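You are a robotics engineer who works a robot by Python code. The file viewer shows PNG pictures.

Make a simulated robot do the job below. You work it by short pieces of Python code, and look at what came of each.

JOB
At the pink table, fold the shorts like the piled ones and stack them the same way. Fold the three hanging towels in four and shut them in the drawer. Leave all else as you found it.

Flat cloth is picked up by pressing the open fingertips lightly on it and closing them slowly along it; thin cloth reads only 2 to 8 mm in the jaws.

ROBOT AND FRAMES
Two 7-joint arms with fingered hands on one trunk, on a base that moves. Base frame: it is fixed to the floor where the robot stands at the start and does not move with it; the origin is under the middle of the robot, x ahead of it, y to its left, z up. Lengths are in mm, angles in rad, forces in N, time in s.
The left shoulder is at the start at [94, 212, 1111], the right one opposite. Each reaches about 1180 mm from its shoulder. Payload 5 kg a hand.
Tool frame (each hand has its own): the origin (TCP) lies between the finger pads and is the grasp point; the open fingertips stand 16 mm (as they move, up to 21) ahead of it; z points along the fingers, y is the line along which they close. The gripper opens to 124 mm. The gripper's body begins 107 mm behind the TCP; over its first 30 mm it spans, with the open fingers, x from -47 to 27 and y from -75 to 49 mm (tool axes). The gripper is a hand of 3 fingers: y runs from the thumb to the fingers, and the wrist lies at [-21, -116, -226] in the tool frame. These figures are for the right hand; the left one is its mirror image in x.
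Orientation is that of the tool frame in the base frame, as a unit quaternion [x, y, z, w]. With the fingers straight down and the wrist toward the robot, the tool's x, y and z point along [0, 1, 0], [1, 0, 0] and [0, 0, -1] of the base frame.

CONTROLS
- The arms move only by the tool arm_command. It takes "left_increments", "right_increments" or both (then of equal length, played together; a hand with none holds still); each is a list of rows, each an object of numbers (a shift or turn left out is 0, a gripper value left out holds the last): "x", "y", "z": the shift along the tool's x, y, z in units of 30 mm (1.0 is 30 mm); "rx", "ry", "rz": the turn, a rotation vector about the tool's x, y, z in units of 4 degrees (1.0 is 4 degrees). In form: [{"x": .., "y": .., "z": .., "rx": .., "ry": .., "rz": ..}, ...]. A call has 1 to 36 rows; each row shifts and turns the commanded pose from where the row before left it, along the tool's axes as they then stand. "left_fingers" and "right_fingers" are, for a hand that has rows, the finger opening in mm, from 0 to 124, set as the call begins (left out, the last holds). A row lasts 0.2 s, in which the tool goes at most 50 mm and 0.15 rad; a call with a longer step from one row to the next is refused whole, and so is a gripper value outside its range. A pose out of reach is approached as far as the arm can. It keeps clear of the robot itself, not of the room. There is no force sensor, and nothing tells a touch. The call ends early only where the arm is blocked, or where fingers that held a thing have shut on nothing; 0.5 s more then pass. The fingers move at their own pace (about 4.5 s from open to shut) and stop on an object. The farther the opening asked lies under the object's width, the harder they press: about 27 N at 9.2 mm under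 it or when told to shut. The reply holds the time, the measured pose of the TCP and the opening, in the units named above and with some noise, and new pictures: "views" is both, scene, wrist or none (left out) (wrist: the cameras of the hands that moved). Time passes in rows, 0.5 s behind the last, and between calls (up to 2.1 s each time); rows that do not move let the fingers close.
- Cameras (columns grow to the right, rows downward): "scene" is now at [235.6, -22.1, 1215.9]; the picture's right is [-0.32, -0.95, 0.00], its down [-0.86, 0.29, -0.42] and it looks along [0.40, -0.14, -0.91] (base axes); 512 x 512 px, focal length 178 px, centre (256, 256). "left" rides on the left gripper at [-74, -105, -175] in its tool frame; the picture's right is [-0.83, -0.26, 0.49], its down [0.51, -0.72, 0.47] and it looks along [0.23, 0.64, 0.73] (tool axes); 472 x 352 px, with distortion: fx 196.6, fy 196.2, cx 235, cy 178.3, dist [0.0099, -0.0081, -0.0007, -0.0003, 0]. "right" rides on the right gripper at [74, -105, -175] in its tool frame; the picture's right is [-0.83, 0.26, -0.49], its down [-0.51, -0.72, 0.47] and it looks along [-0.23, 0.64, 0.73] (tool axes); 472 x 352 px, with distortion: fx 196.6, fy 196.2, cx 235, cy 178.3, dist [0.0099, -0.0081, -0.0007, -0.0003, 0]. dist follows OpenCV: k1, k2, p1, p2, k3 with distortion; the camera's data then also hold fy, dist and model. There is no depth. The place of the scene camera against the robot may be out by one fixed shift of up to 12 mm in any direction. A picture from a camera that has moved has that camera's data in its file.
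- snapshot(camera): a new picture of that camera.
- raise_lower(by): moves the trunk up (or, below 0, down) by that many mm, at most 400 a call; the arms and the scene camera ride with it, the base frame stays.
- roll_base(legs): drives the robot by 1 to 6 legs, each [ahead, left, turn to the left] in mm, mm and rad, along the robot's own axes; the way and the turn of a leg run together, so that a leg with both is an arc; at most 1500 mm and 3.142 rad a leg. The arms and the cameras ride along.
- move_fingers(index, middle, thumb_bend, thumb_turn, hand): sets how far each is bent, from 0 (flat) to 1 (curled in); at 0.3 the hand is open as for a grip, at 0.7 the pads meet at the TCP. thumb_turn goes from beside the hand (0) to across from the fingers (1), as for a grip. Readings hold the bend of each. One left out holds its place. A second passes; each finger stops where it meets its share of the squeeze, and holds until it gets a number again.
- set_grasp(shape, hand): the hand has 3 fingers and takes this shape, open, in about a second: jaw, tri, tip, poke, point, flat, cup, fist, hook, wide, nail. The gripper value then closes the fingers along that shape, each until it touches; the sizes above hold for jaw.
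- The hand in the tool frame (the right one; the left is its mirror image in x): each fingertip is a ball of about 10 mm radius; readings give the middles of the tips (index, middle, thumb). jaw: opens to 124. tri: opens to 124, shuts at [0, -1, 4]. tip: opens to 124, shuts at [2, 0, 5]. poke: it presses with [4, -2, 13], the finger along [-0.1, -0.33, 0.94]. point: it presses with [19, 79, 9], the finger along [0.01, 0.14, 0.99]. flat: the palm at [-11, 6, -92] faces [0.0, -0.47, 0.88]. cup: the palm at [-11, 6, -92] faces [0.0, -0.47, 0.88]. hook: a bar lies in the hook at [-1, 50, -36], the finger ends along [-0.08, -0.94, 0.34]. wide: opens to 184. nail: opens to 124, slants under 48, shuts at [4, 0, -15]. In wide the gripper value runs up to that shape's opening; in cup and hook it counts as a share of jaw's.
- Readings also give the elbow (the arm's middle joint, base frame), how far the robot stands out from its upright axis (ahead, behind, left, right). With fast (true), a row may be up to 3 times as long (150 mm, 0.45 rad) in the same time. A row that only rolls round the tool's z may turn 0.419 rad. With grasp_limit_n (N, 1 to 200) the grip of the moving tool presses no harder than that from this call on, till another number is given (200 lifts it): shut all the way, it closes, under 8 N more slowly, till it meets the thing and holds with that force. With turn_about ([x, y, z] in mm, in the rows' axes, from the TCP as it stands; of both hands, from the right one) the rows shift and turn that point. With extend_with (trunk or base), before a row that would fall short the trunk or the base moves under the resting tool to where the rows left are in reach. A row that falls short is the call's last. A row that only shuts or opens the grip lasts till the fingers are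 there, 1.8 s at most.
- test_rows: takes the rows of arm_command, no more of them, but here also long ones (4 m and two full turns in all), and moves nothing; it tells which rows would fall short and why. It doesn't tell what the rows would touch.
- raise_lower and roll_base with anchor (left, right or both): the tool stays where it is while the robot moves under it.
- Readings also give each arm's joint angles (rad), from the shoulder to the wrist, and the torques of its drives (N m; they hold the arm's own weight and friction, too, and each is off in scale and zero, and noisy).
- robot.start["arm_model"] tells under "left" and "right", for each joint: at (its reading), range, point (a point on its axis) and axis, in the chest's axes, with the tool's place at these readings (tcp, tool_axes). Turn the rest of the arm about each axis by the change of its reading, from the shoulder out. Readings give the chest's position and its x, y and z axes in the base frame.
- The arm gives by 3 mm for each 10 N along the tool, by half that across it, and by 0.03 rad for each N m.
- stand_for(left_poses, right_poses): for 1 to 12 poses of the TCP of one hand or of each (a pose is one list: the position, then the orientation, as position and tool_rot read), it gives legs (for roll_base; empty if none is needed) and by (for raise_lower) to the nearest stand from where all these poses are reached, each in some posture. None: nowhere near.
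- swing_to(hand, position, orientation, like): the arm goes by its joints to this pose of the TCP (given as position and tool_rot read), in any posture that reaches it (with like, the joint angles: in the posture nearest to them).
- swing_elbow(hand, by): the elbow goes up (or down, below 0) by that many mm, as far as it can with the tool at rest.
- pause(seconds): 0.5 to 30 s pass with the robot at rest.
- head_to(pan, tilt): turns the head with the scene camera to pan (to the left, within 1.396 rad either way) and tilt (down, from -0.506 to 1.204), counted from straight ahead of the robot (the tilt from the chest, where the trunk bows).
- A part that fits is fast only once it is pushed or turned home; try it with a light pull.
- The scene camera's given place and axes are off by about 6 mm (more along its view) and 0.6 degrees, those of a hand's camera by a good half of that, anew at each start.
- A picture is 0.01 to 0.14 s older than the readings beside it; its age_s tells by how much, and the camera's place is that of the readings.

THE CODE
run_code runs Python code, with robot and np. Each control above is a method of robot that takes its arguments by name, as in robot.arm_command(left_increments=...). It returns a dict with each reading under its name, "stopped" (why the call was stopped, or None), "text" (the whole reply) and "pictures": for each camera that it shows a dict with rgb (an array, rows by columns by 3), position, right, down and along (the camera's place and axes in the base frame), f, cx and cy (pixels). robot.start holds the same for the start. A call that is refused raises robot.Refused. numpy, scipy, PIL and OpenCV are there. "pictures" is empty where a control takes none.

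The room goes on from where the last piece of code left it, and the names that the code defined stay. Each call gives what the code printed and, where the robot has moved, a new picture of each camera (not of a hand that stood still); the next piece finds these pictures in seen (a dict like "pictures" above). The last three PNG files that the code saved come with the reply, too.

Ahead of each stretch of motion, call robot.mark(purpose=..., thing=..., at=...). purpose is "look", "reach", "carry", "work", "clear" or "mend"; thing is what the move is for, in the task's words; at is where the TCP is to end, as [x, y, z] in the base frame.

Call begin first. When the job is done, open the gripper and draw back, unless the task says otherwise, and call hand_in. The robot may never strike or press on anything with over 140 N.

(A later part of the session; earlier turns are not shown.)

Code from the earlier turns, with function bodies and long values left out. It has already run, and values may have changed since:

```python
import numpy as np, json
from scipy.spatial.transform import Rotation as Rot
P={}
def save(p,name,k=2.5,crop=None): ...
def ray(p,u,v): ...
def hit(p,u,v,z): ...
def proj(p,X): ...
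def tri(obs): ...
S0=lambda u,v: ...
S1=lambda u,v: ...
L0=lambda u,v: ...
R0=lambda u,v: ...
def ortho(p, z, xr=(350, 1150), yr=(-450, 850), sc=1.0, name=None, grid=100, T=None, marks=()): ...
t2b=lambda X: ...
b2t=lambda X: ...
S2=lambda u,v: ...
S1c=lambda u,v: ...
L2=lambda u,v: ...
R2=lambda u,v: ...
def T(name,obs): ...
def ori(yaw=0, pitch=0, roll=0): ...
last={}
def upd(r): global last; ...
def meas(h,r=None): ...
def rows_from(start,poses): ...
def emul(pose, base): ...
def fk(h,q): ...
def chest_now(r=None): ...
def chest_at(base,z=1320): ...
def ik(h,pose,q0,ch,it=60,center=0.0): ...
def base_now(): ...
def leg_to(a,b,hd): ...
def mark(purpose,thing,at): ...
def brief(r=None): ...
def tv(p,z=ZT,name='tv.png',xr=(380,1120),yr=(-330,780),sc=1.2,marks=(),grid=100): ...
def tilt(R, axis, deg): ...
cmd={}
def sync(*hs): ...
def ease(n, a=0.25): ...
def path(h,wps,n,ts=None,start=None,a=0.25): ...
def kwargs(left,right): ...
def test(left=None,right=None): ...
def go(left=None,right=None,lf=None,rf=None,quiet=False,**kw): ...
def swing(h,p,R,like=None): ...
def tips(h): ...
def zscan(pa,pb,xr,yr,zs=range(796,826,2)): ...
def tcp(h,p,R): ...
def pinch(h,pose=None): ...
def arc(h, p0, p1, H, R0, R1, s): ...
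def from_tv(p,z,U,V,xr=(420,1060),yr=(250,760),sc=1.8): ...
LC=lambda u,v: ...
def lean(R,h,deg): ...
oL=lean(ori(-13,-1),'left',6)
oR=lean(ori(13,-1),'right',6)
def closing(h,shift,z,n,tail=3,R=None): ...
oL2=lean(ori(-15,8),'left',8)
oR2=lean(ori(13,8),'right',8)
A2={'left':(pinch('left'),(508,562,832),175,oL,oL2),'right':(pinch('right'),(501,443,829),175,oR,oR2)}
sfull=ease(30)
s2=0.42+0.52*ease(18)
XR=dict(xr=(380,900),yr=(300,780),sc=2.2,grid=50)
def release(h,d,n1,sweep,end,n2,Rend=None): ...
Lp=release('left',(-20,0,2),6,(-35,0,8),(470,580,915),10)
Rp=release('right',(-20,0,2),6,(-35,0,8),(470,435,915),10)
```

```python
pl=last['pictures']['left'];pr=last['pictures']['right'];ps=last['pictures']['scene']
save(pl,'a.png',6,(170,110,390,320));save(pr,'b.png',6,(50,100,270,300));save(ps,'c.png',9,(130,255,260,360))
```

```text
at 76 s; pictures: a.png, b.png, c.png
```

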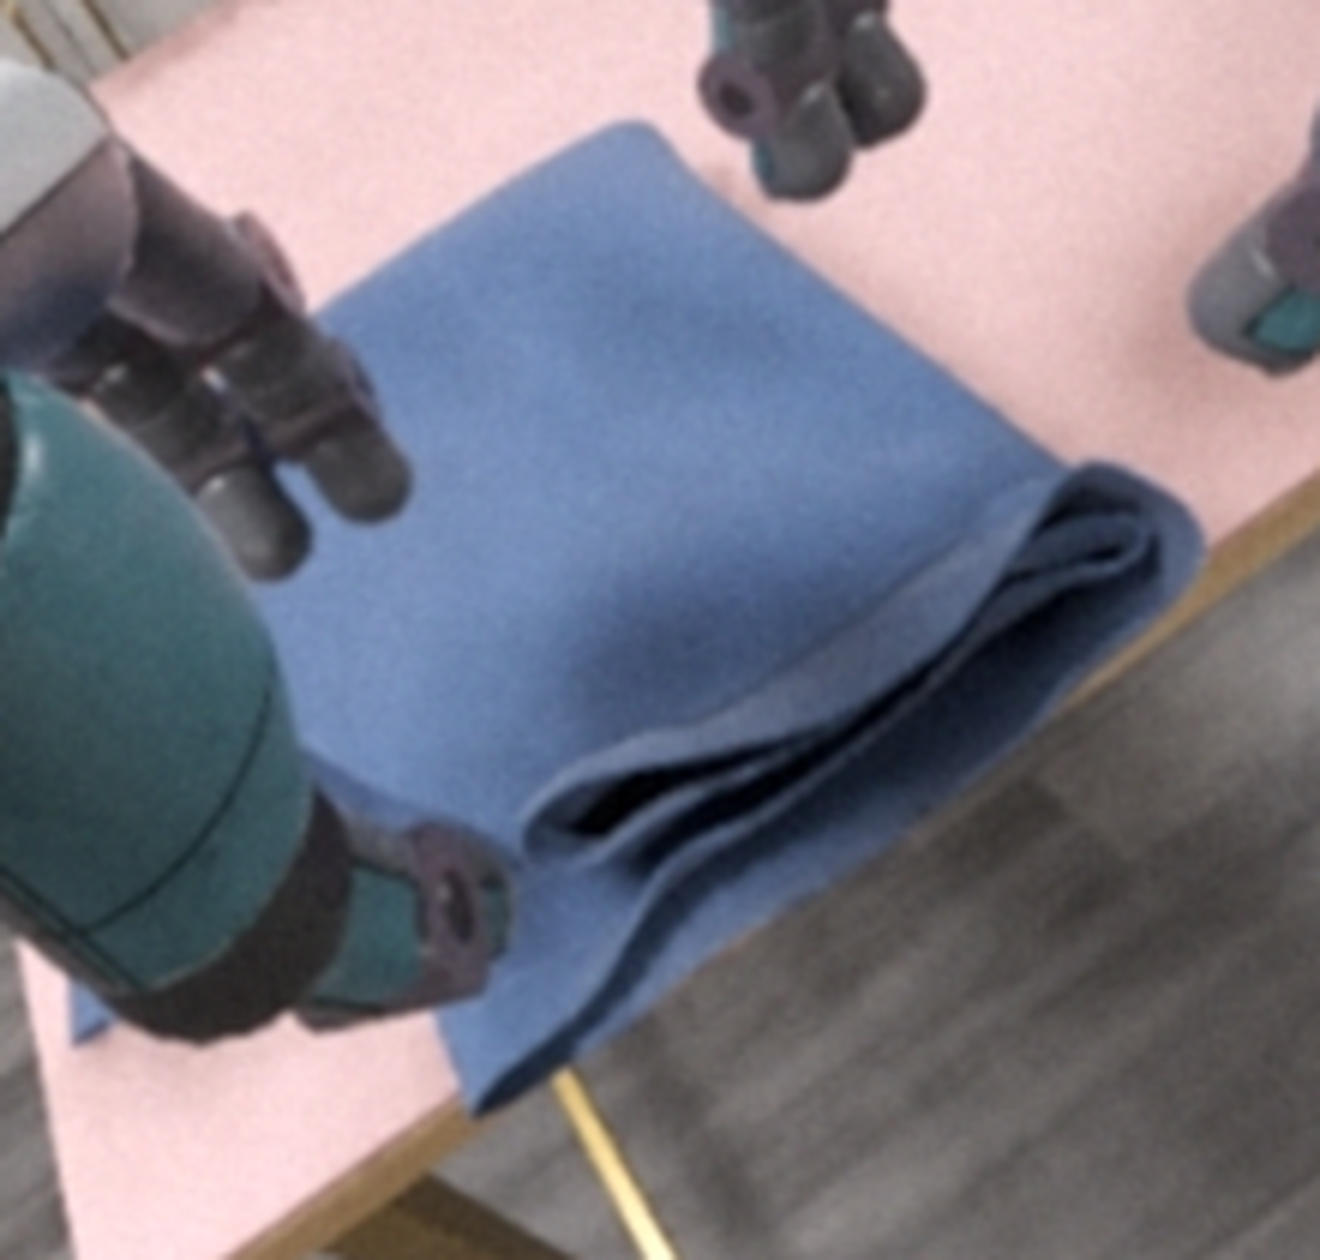

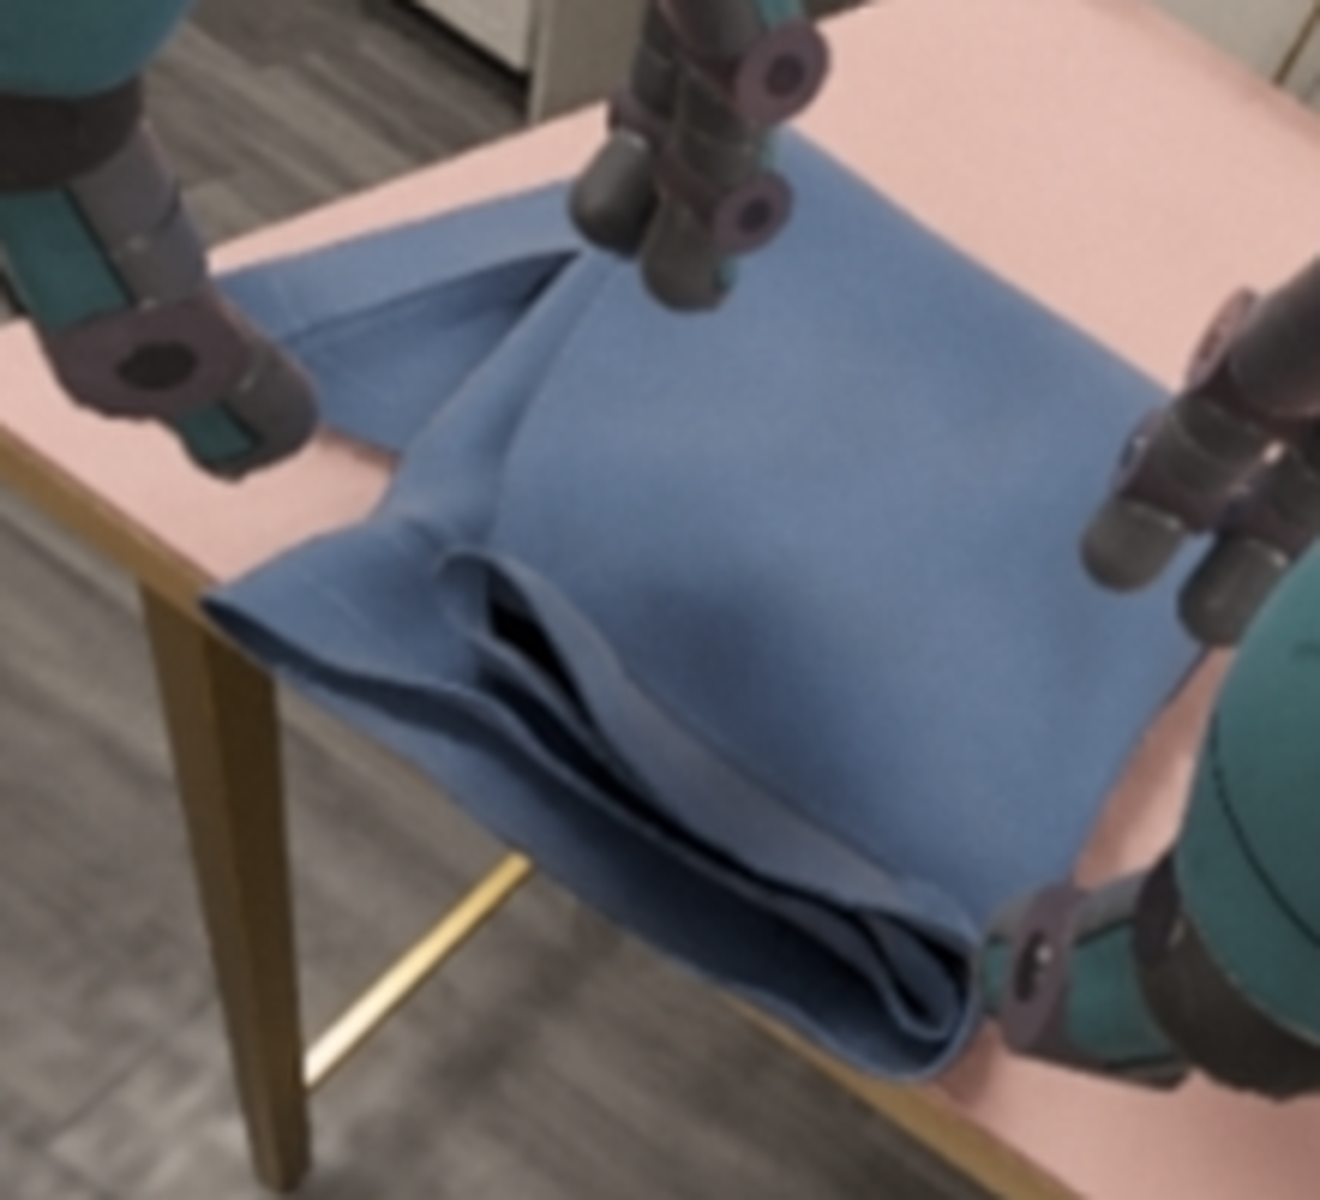

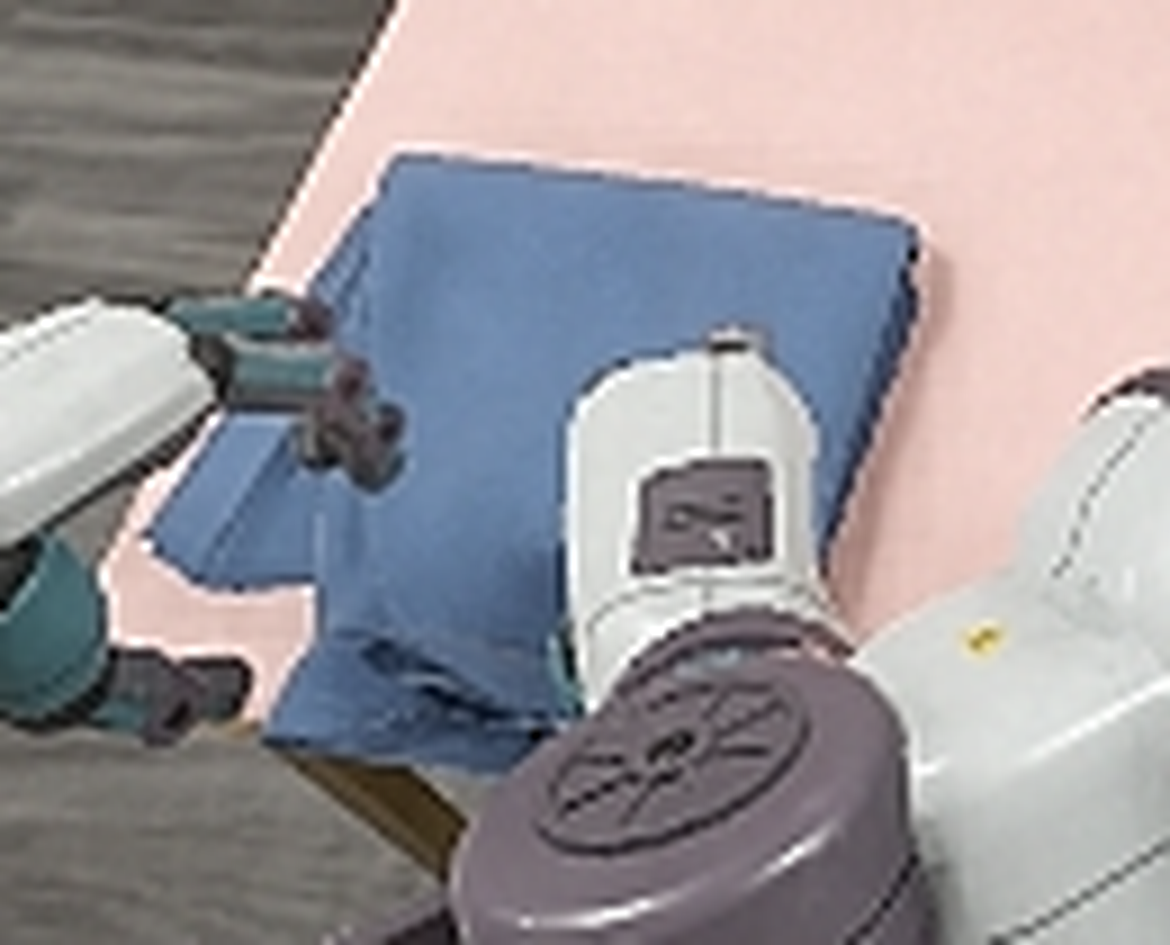

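```python
LA=lambda u,v:(pl,170+u/6-.42,110+v/6-.42);RA=lambda u,v:(pr,50+u/6-.42,100+v/6-.42);SA=lambda u,v:(ps,130+u/9,255+v/9)
T('waist corner low',[LA(478,1113),RA(203,600),SA(268,740)])
T('waist corner top',[LA(524,835),RA(440,572)])
T('fold right',[LA(635,122),SA(915,228)])
T('fold left',[RA(790,130),SA(398,157)])
oL=lean(ori(-11,-2),'left',3);oR=lean(ori(5,-2),'right',3)
Lp=path('left',[((620,615,905),oL),((684,625,868),oL)],12);Rp=path('right',[((610,440,905),oR),((676,443,868),oR)],12)
if test(Lp,Rp):
    mark('reach','folded shorts',(684,625,820))
    go(Lp,Rp,lf=52,rf=52,views='both')
    for h,n in(('left','a.png'),('right','b.png')):
        tv(last['pictures'][h],820,n,xr=(560,800),yr=(360,720),sc=3.3,marks=np.r_[tips('left'),tips('right')],grid=20)
    tv(P['r3'],836,'c.png',xr=(540,920),yr=(-320,120),sc=2.5,grid=50)
```

```text
waist corner low [502.2 578.  791.8] table: [445.6 622.7 791.8] [1.0, 1.3, 2.3]
waist corner top [522.1 531.  829. ] table: [469.8 577.8 829. ] [3.6, 3.6]
fold right [715.4 335.1 831.4] table: [680.7 400.9 831.4] [0.8, 0.8]
fold left [759.2 583.9 824.5] table: [700.9 652.8 824.5] [6.8, 6.8]
left_increments 12 max step 25.4 max turn 0.047
right_increments 12 max step 23.9 max turn 0.054
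every row is in reach
left at [683.  623.6 869.5] err [-1.  -1.4  1.5] rot err [-0.1  0.  -0.1] w 53.0 tips [[-7.8, 34.8, 6.0], [16.0, 35.9, 4.3], [-0.7, -37.2, 2.8]] tq [23.89, 20.47, 14.8, 9.48]
right at [675.1 442.8 868.8] err [-0.9 -0.2  0.8] rot err [ 0.  -0.   0.3] w 50.7 tips [[9.3, 35.0, 4.5], [-16.3, 35.8, 5.3], [-0.2, -36.0, 3.6]] tq [34.88, -2.55, 13.96, 7.21]
at 79 s; pictures: scene, right, left, a.png, b.png, c.png
```

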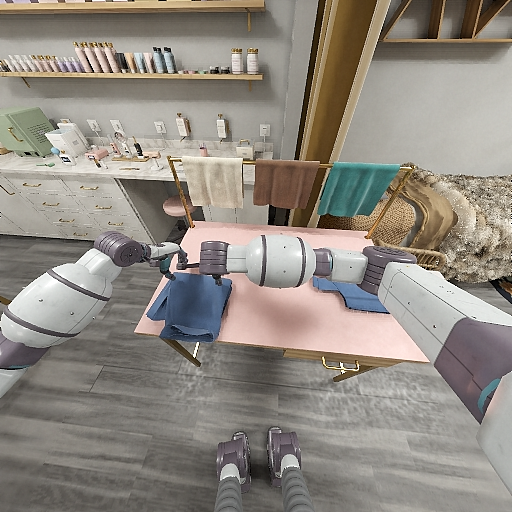

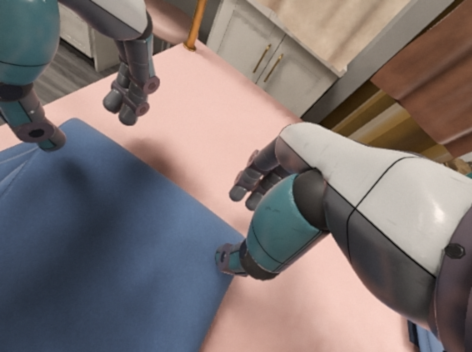

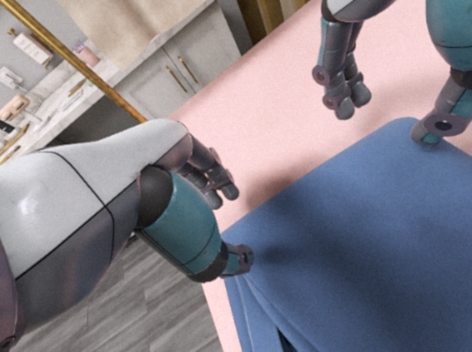

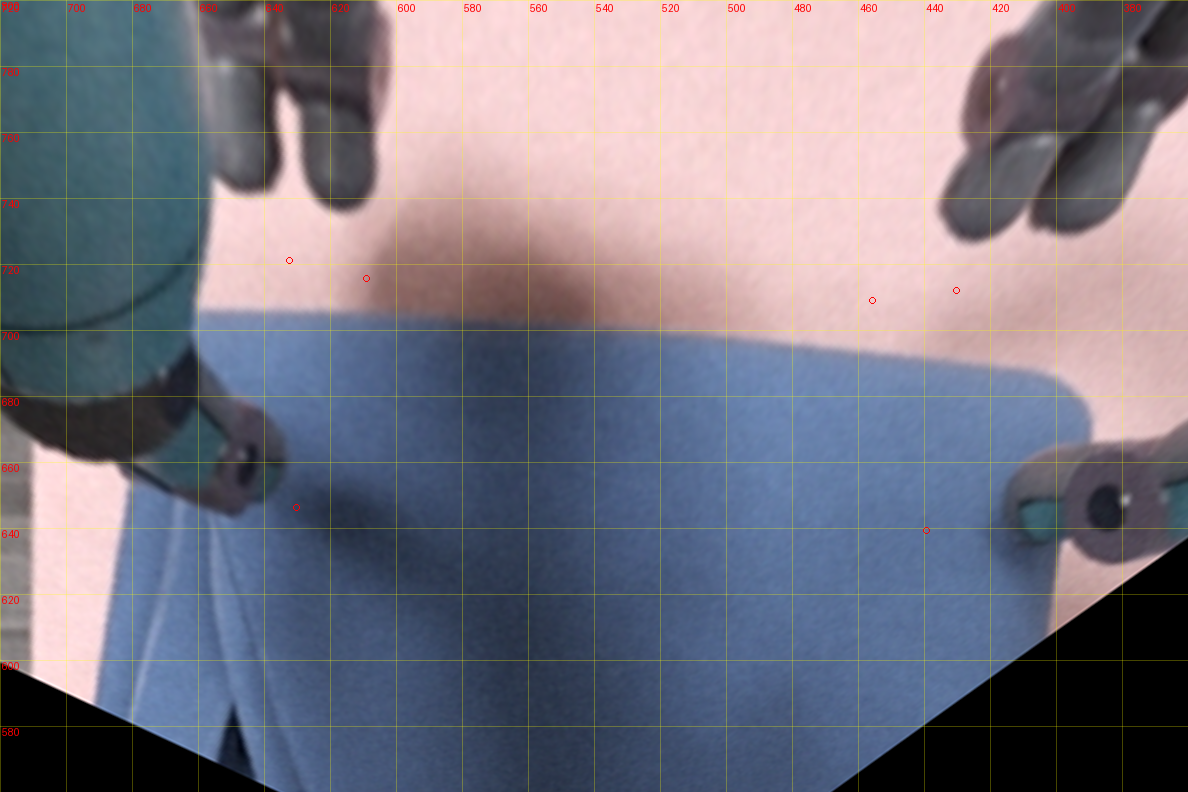

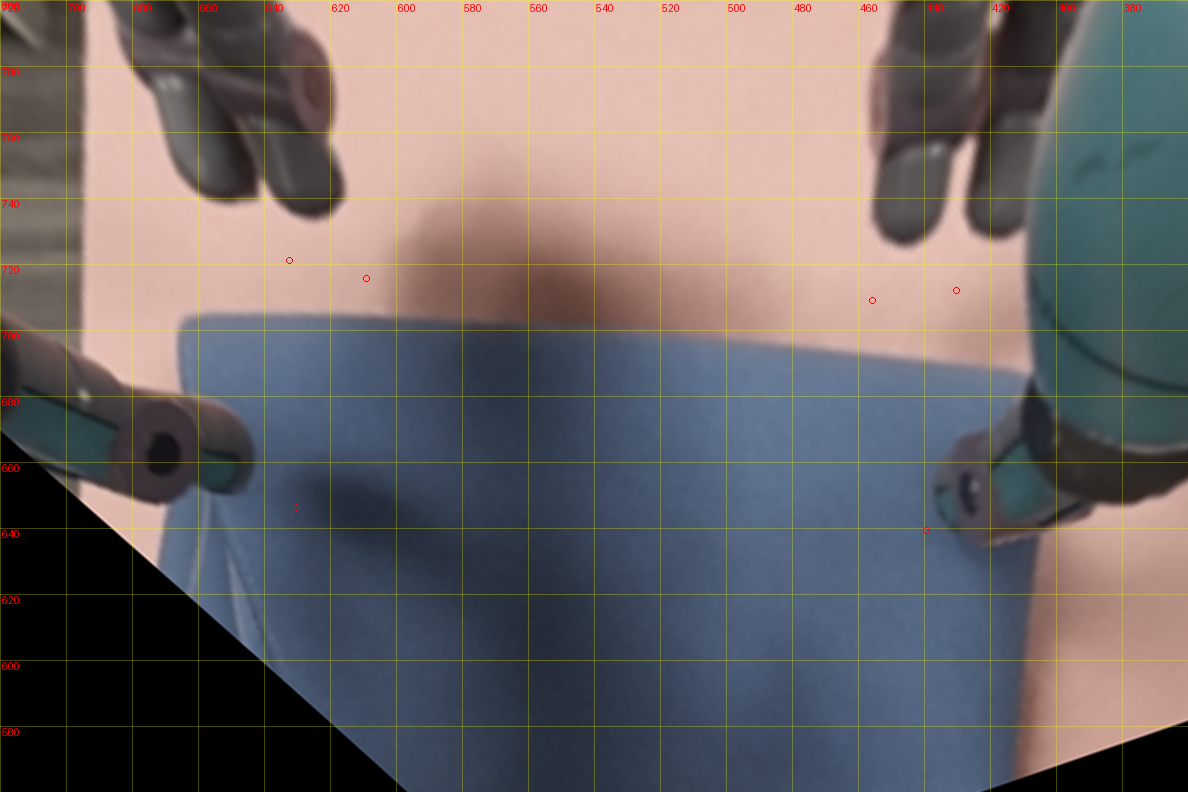

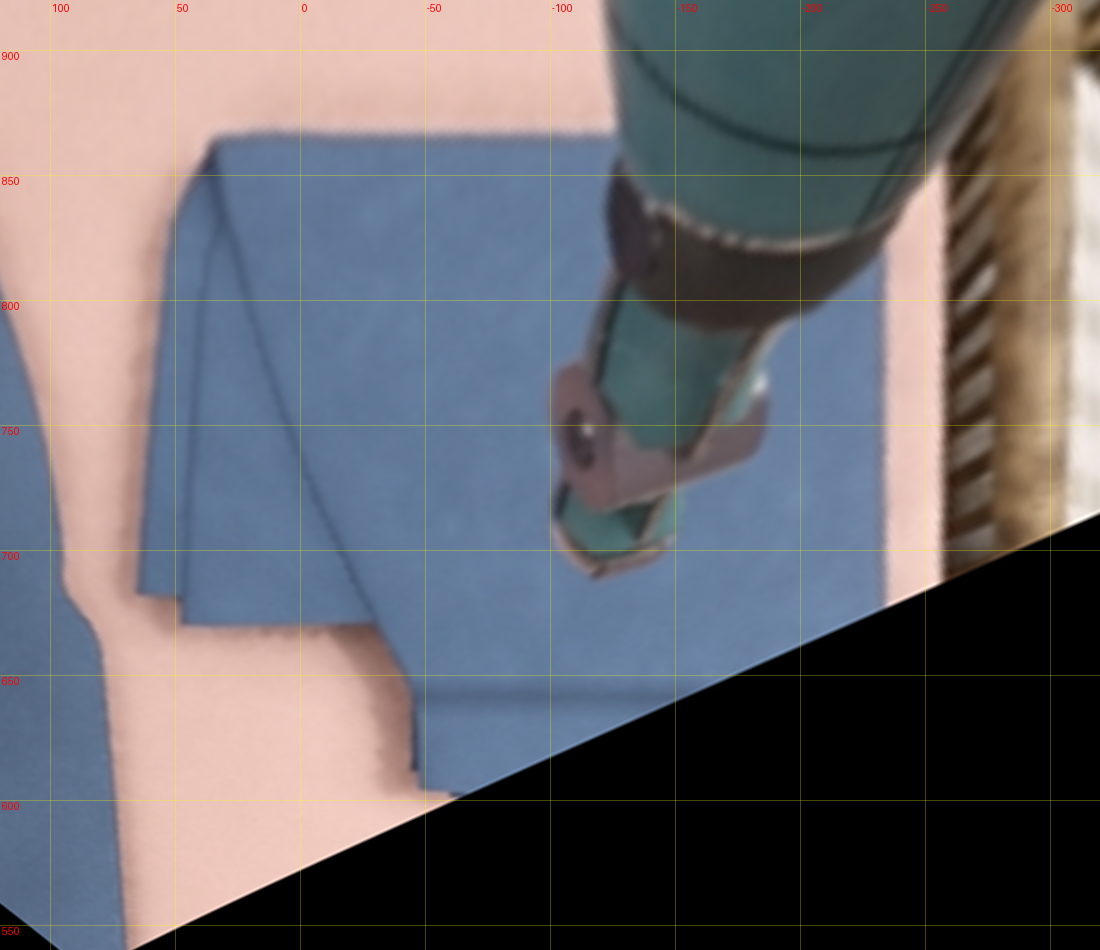

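```python
go(path('left',[((688,627,819),oL)],8),path('right',[((675,440,817.5),oR)],8),views='wrist')
print(tips('left'),tips('right'))
save(last['pictures']['left'],'a.png',4,(130,50,470,330));save(last['pictures']['right'],'b.png',4,(0,50,340,330))
```

```text
left at [686.7 625.6 824.9] err [-1.3 -1.4  5.9] rot err [-0.   0.3 -0.1] w 52.4 tips [[-7.8, 34.8, 6.0], [16.0, 35.9, 4.3], [0.1, -36.5, 3.4]] tq [17.55, 18.6, 10.12, 6.24]
right at [673.1 439.  820.2] err [-1.9 -1.   2.7] rot err [-0.   0.1  0.2] w 50.7 tips [[9.3, 35.0, 4.5], [-16.3, 35.8, 5.3], [-0.2, -36.0, 3.6]] tq [32.92, -2.44, 12.63, 7.52]
[[719.07 610.95 818.3 ]
 [724.78 634.14 818.7 ]
 [650.77 632.6  822.58]] [[706.9  451.68 815.05]
 [709.98 426.34 812.89]
 [637.13 435.65 817.77]]
at 81 s; pictures: scene, right, left, a.png, b.png
```

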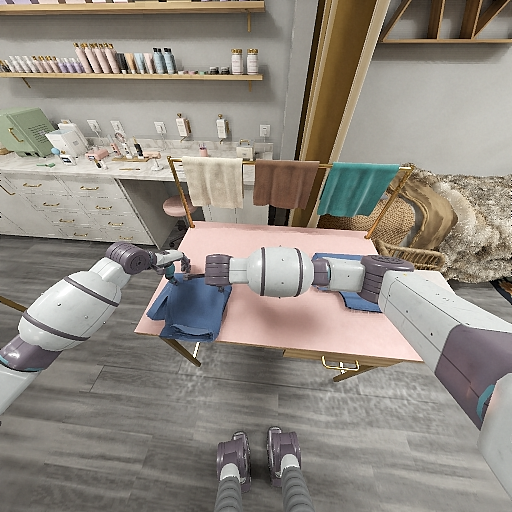

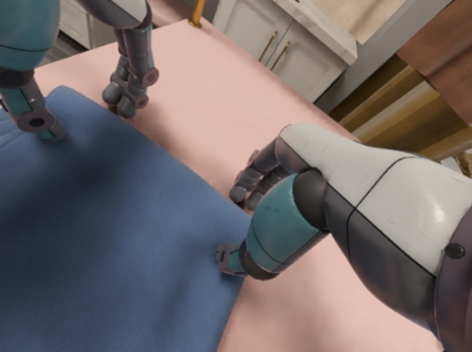

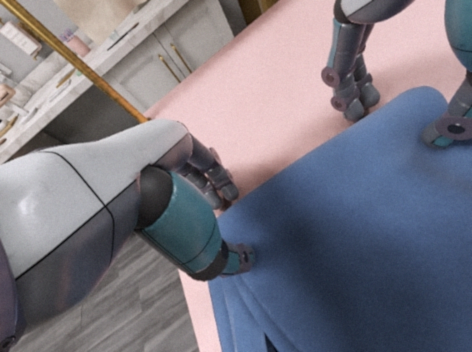

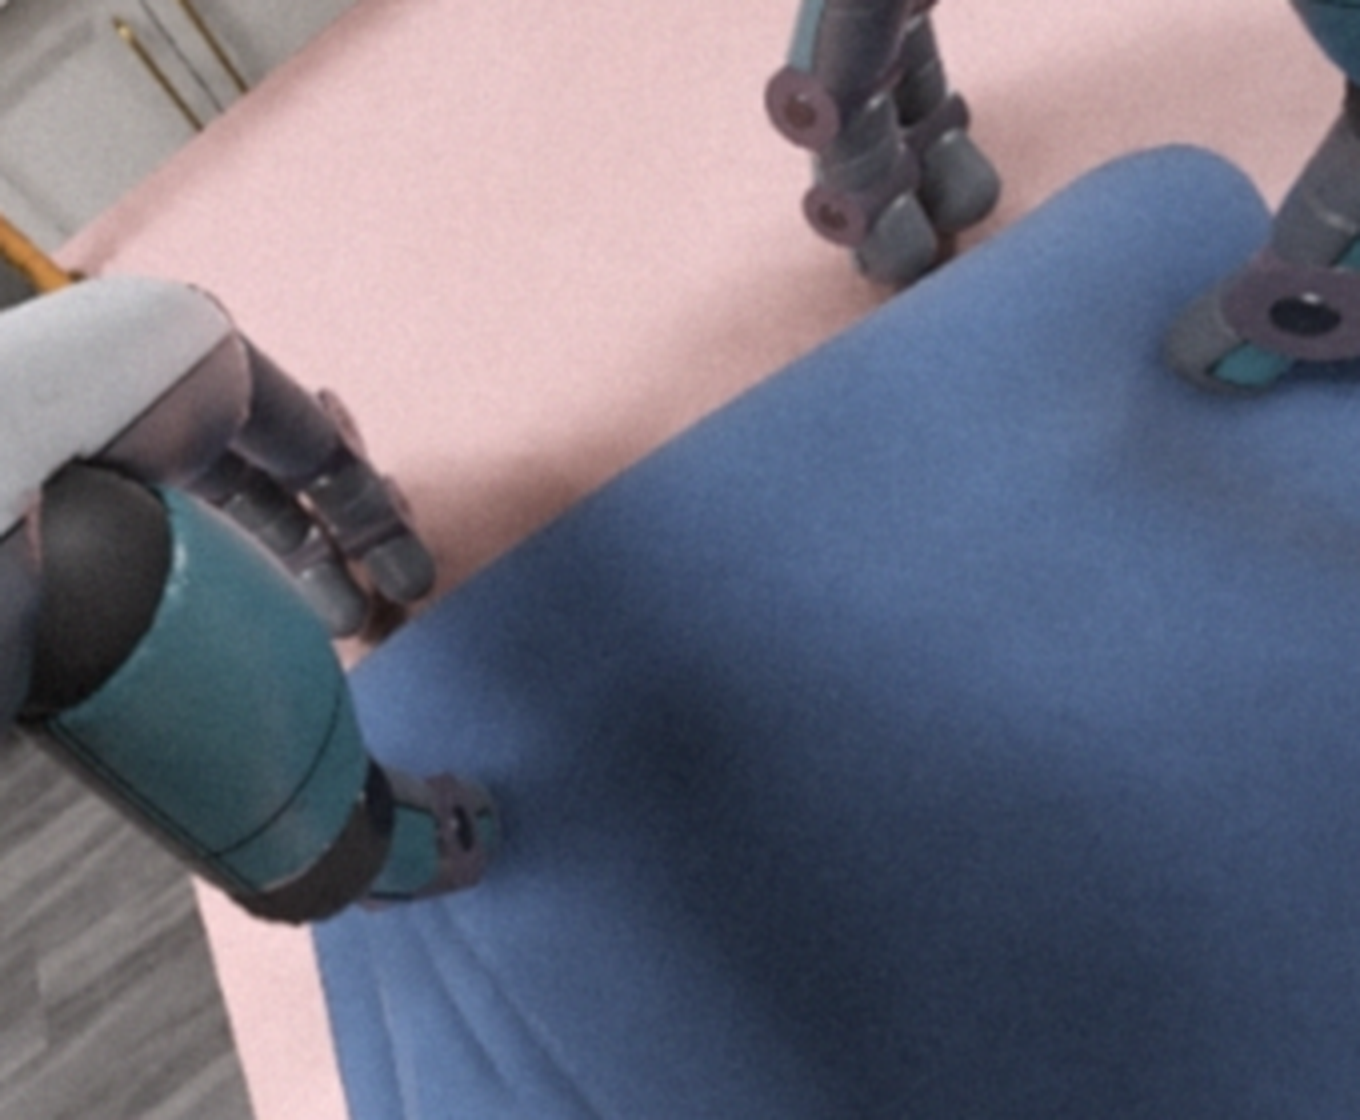

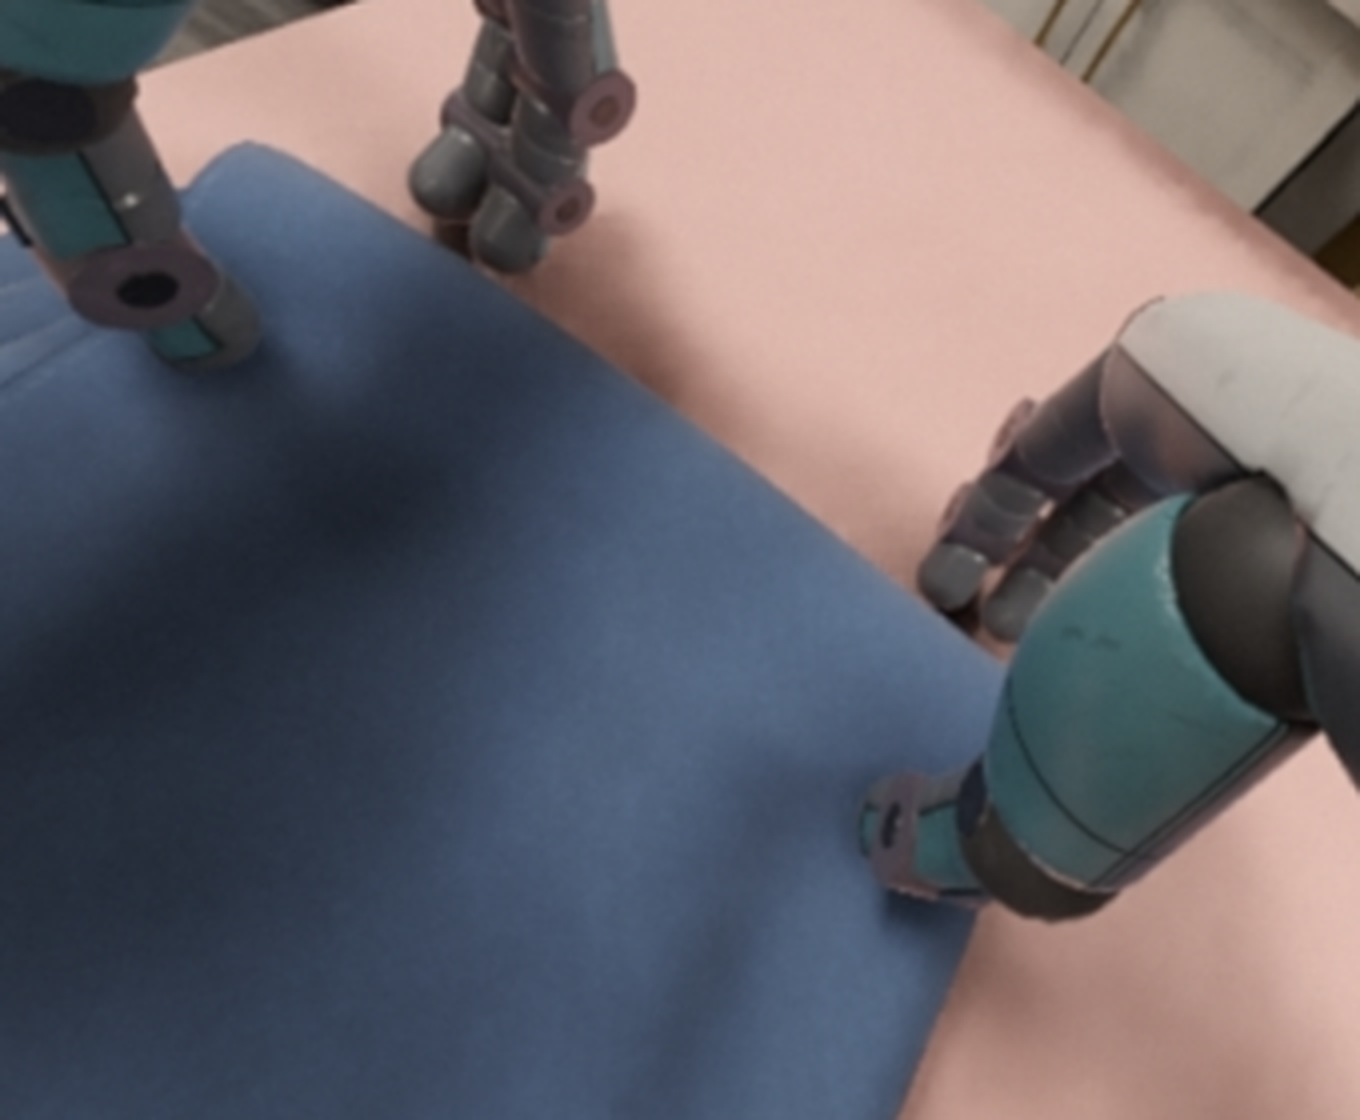

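```python
go(closing('left',(-23,2),820.5,9),closing('right',(-22,0),816.5,9),lf=0,rf=0,views='wrist')
print(tips('left'),tips('right'))
save(last['pictures']['left'],'a.png',4,(130,50,470,330));save(last['pictures']['right'],'b.png',4,(0,50,340,330))
```

```text
left at [664.8 626.7 825. ] err [-0.2 -2.3  4.5] rot err [-0.2 -0.2 -0.1] w 8.2 tips [[-9.5, 11.1, 4.4], [15.8, 9.3, 4.8], [-0.6, -13.4, 1.7]] tq [17.58, 21.55, 12.0, 6.1]
right at [651.6 439.4 819.7] err [-1.4 -0.6  3.2] rot err [ 0.1 -0.1  0.3] w 6.5 tips [[9.3, 11.1, 5.4], [-14.4, 10.4, 5.0], [0.9, -14.2, 2.8]] tq [30.08, -1.65, 10.51, 7.37]
[[673.7  615.07 820.9 ]
 [676.78 640.19 819.16]
 [651.46 628.66 823.61]] [[661.64 449.95 814.5 ]
 [663.17 426.3  813.64]
 [637.34 439.07 817.35]]
at 84 s; pictures: scene, right, left, a.png, b.png
```

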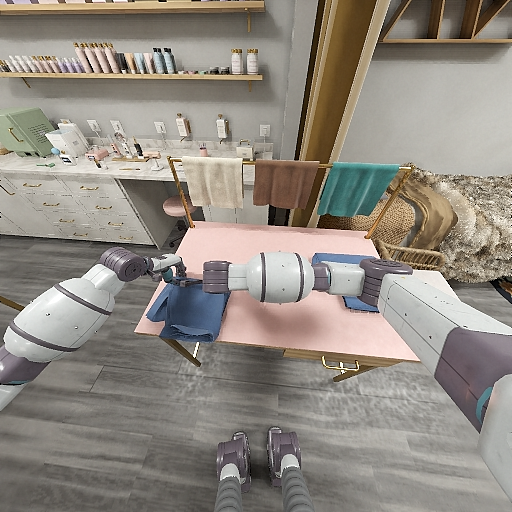

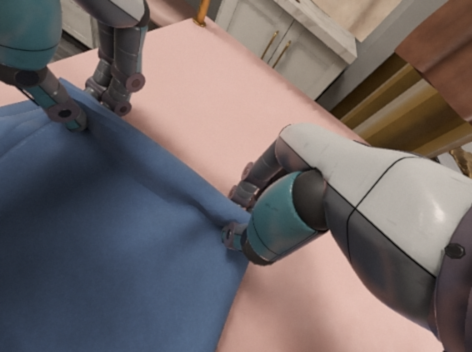

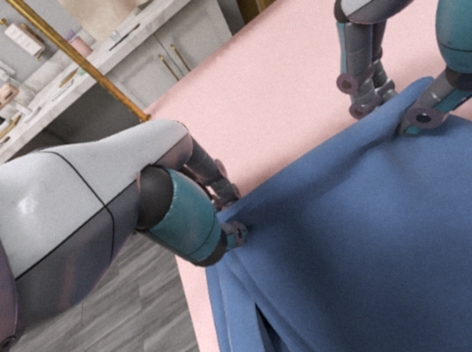

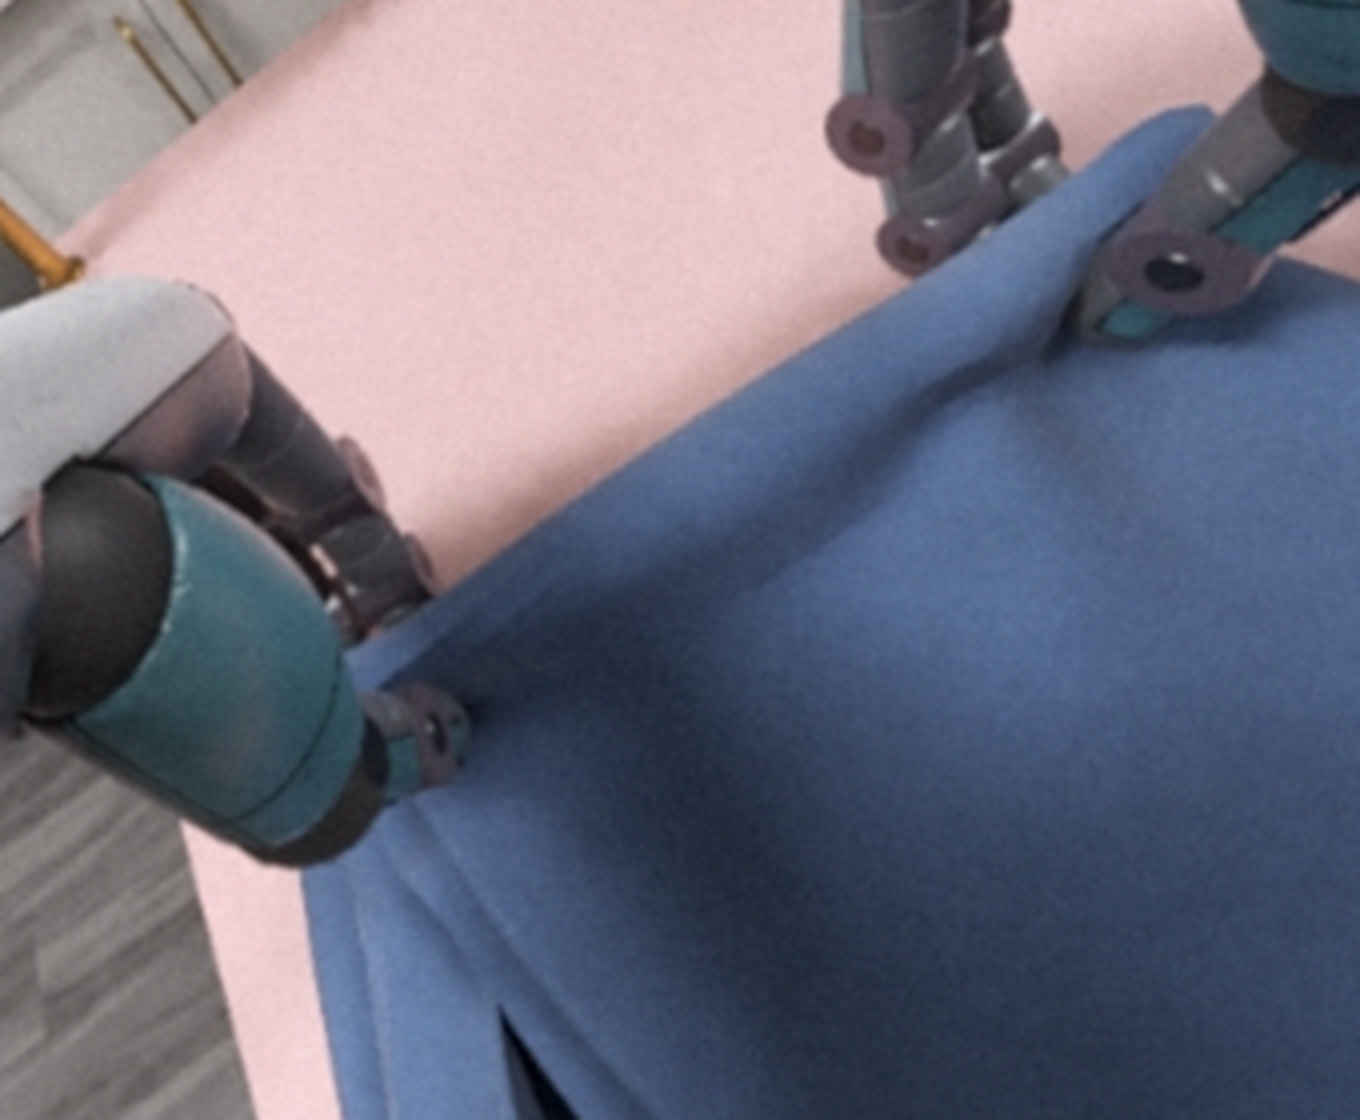

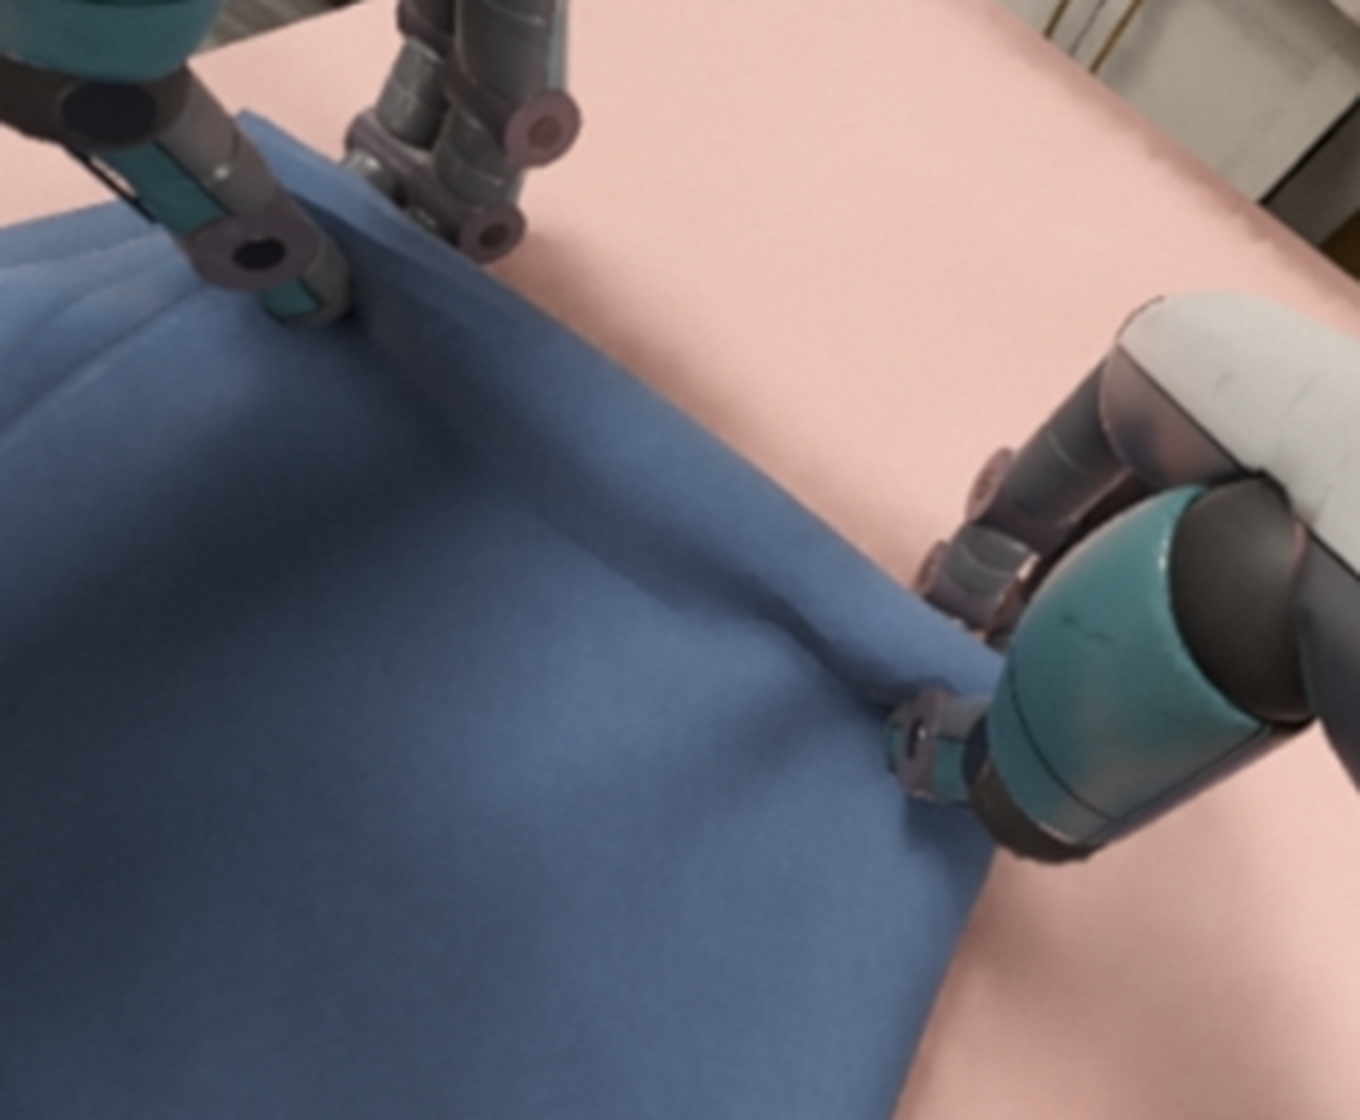

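```python
Rz45=Rot.from_euler('z',4.5,degrees=True)
pL0,pR0=cmd['left'][0].copy(),cmd['right'][0].copy();mid0=(pL0+pR0)/2
def pair(mid,ang):
    Q=Rot.from_euler('z',ang,degrees=True);m=np.asarray(mid,float)
    return (m+Q.apply(pL0-mid0),Q*oL),(m+Q.apply(pR0-mid0),Q*oR)
def pairpath(wps,n,**k):
    W=[pair(*w) for w in wps]
    st=(cmd['left'][0]+cmd['right'][0])/2
    pts=[st]+[np.asarray(w[0],float) for w in wps];d=[np.linalg.norm(pts[i+1]-pts[i]) for i in range(len(wps))];ts=np.r_[0,np.cumsum(d)]/sum(d)
    return path('left',[w[0] for w in W],n,ts=ts,**k),path('right',[w[1] for w in W],n,ts=ts,**k)
print(mid0)
allw=[((625,530,950),0),((630,500,1090),0.5),((670,250,1100),2.5),((600,-101,1095),4.5),((825,-101,853),4.5)]
test(*pairpath(allw,36))
mark('carry','folded shorts',(825,-195,853))
go(*pairpath(allw[:2],14),views='both')
save(last['pictures']['left'],'a.png',3.5,(130,50,470,352));save(last['pictures']['right'],'b.png',3.5,(0,50,340,352));save(last['pictures']['scene'],'c.png',6,(90,170,310,370))
```

```text
[659.  534.5 818.5]
left_increments 36 max step 58.3 max turn 0.007
right_increments 36 max step 58.1 max turn 0.007
every row is in reach
left at [ 634.   593.4 1092.4] err [-1.2 -1.2  0.4] rot err [-0.  -0.  -0.1] w 1.7 tips [[-10.7, 9.2, 5.2], [15.3, 6.8, 5.7], [-1.6, -15.3, 3.0]] tq [25.6, 18.65, 14.53, 2.79]
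right at [ 623.7  405.  1088.8] err [-1.2 -0.5  0.8] rot err [-0.2  0.1  0.2] w 2.0 tips [[12.3, 9.4, 5.1], [-13.8, 8.2, 5.3], [2.2, -15.6, 3.5]] tq [36.34, -1.31, 15.21, 0.24]
at 88 s; pictures: scene, right, left, a.png, b.png, c.png
```

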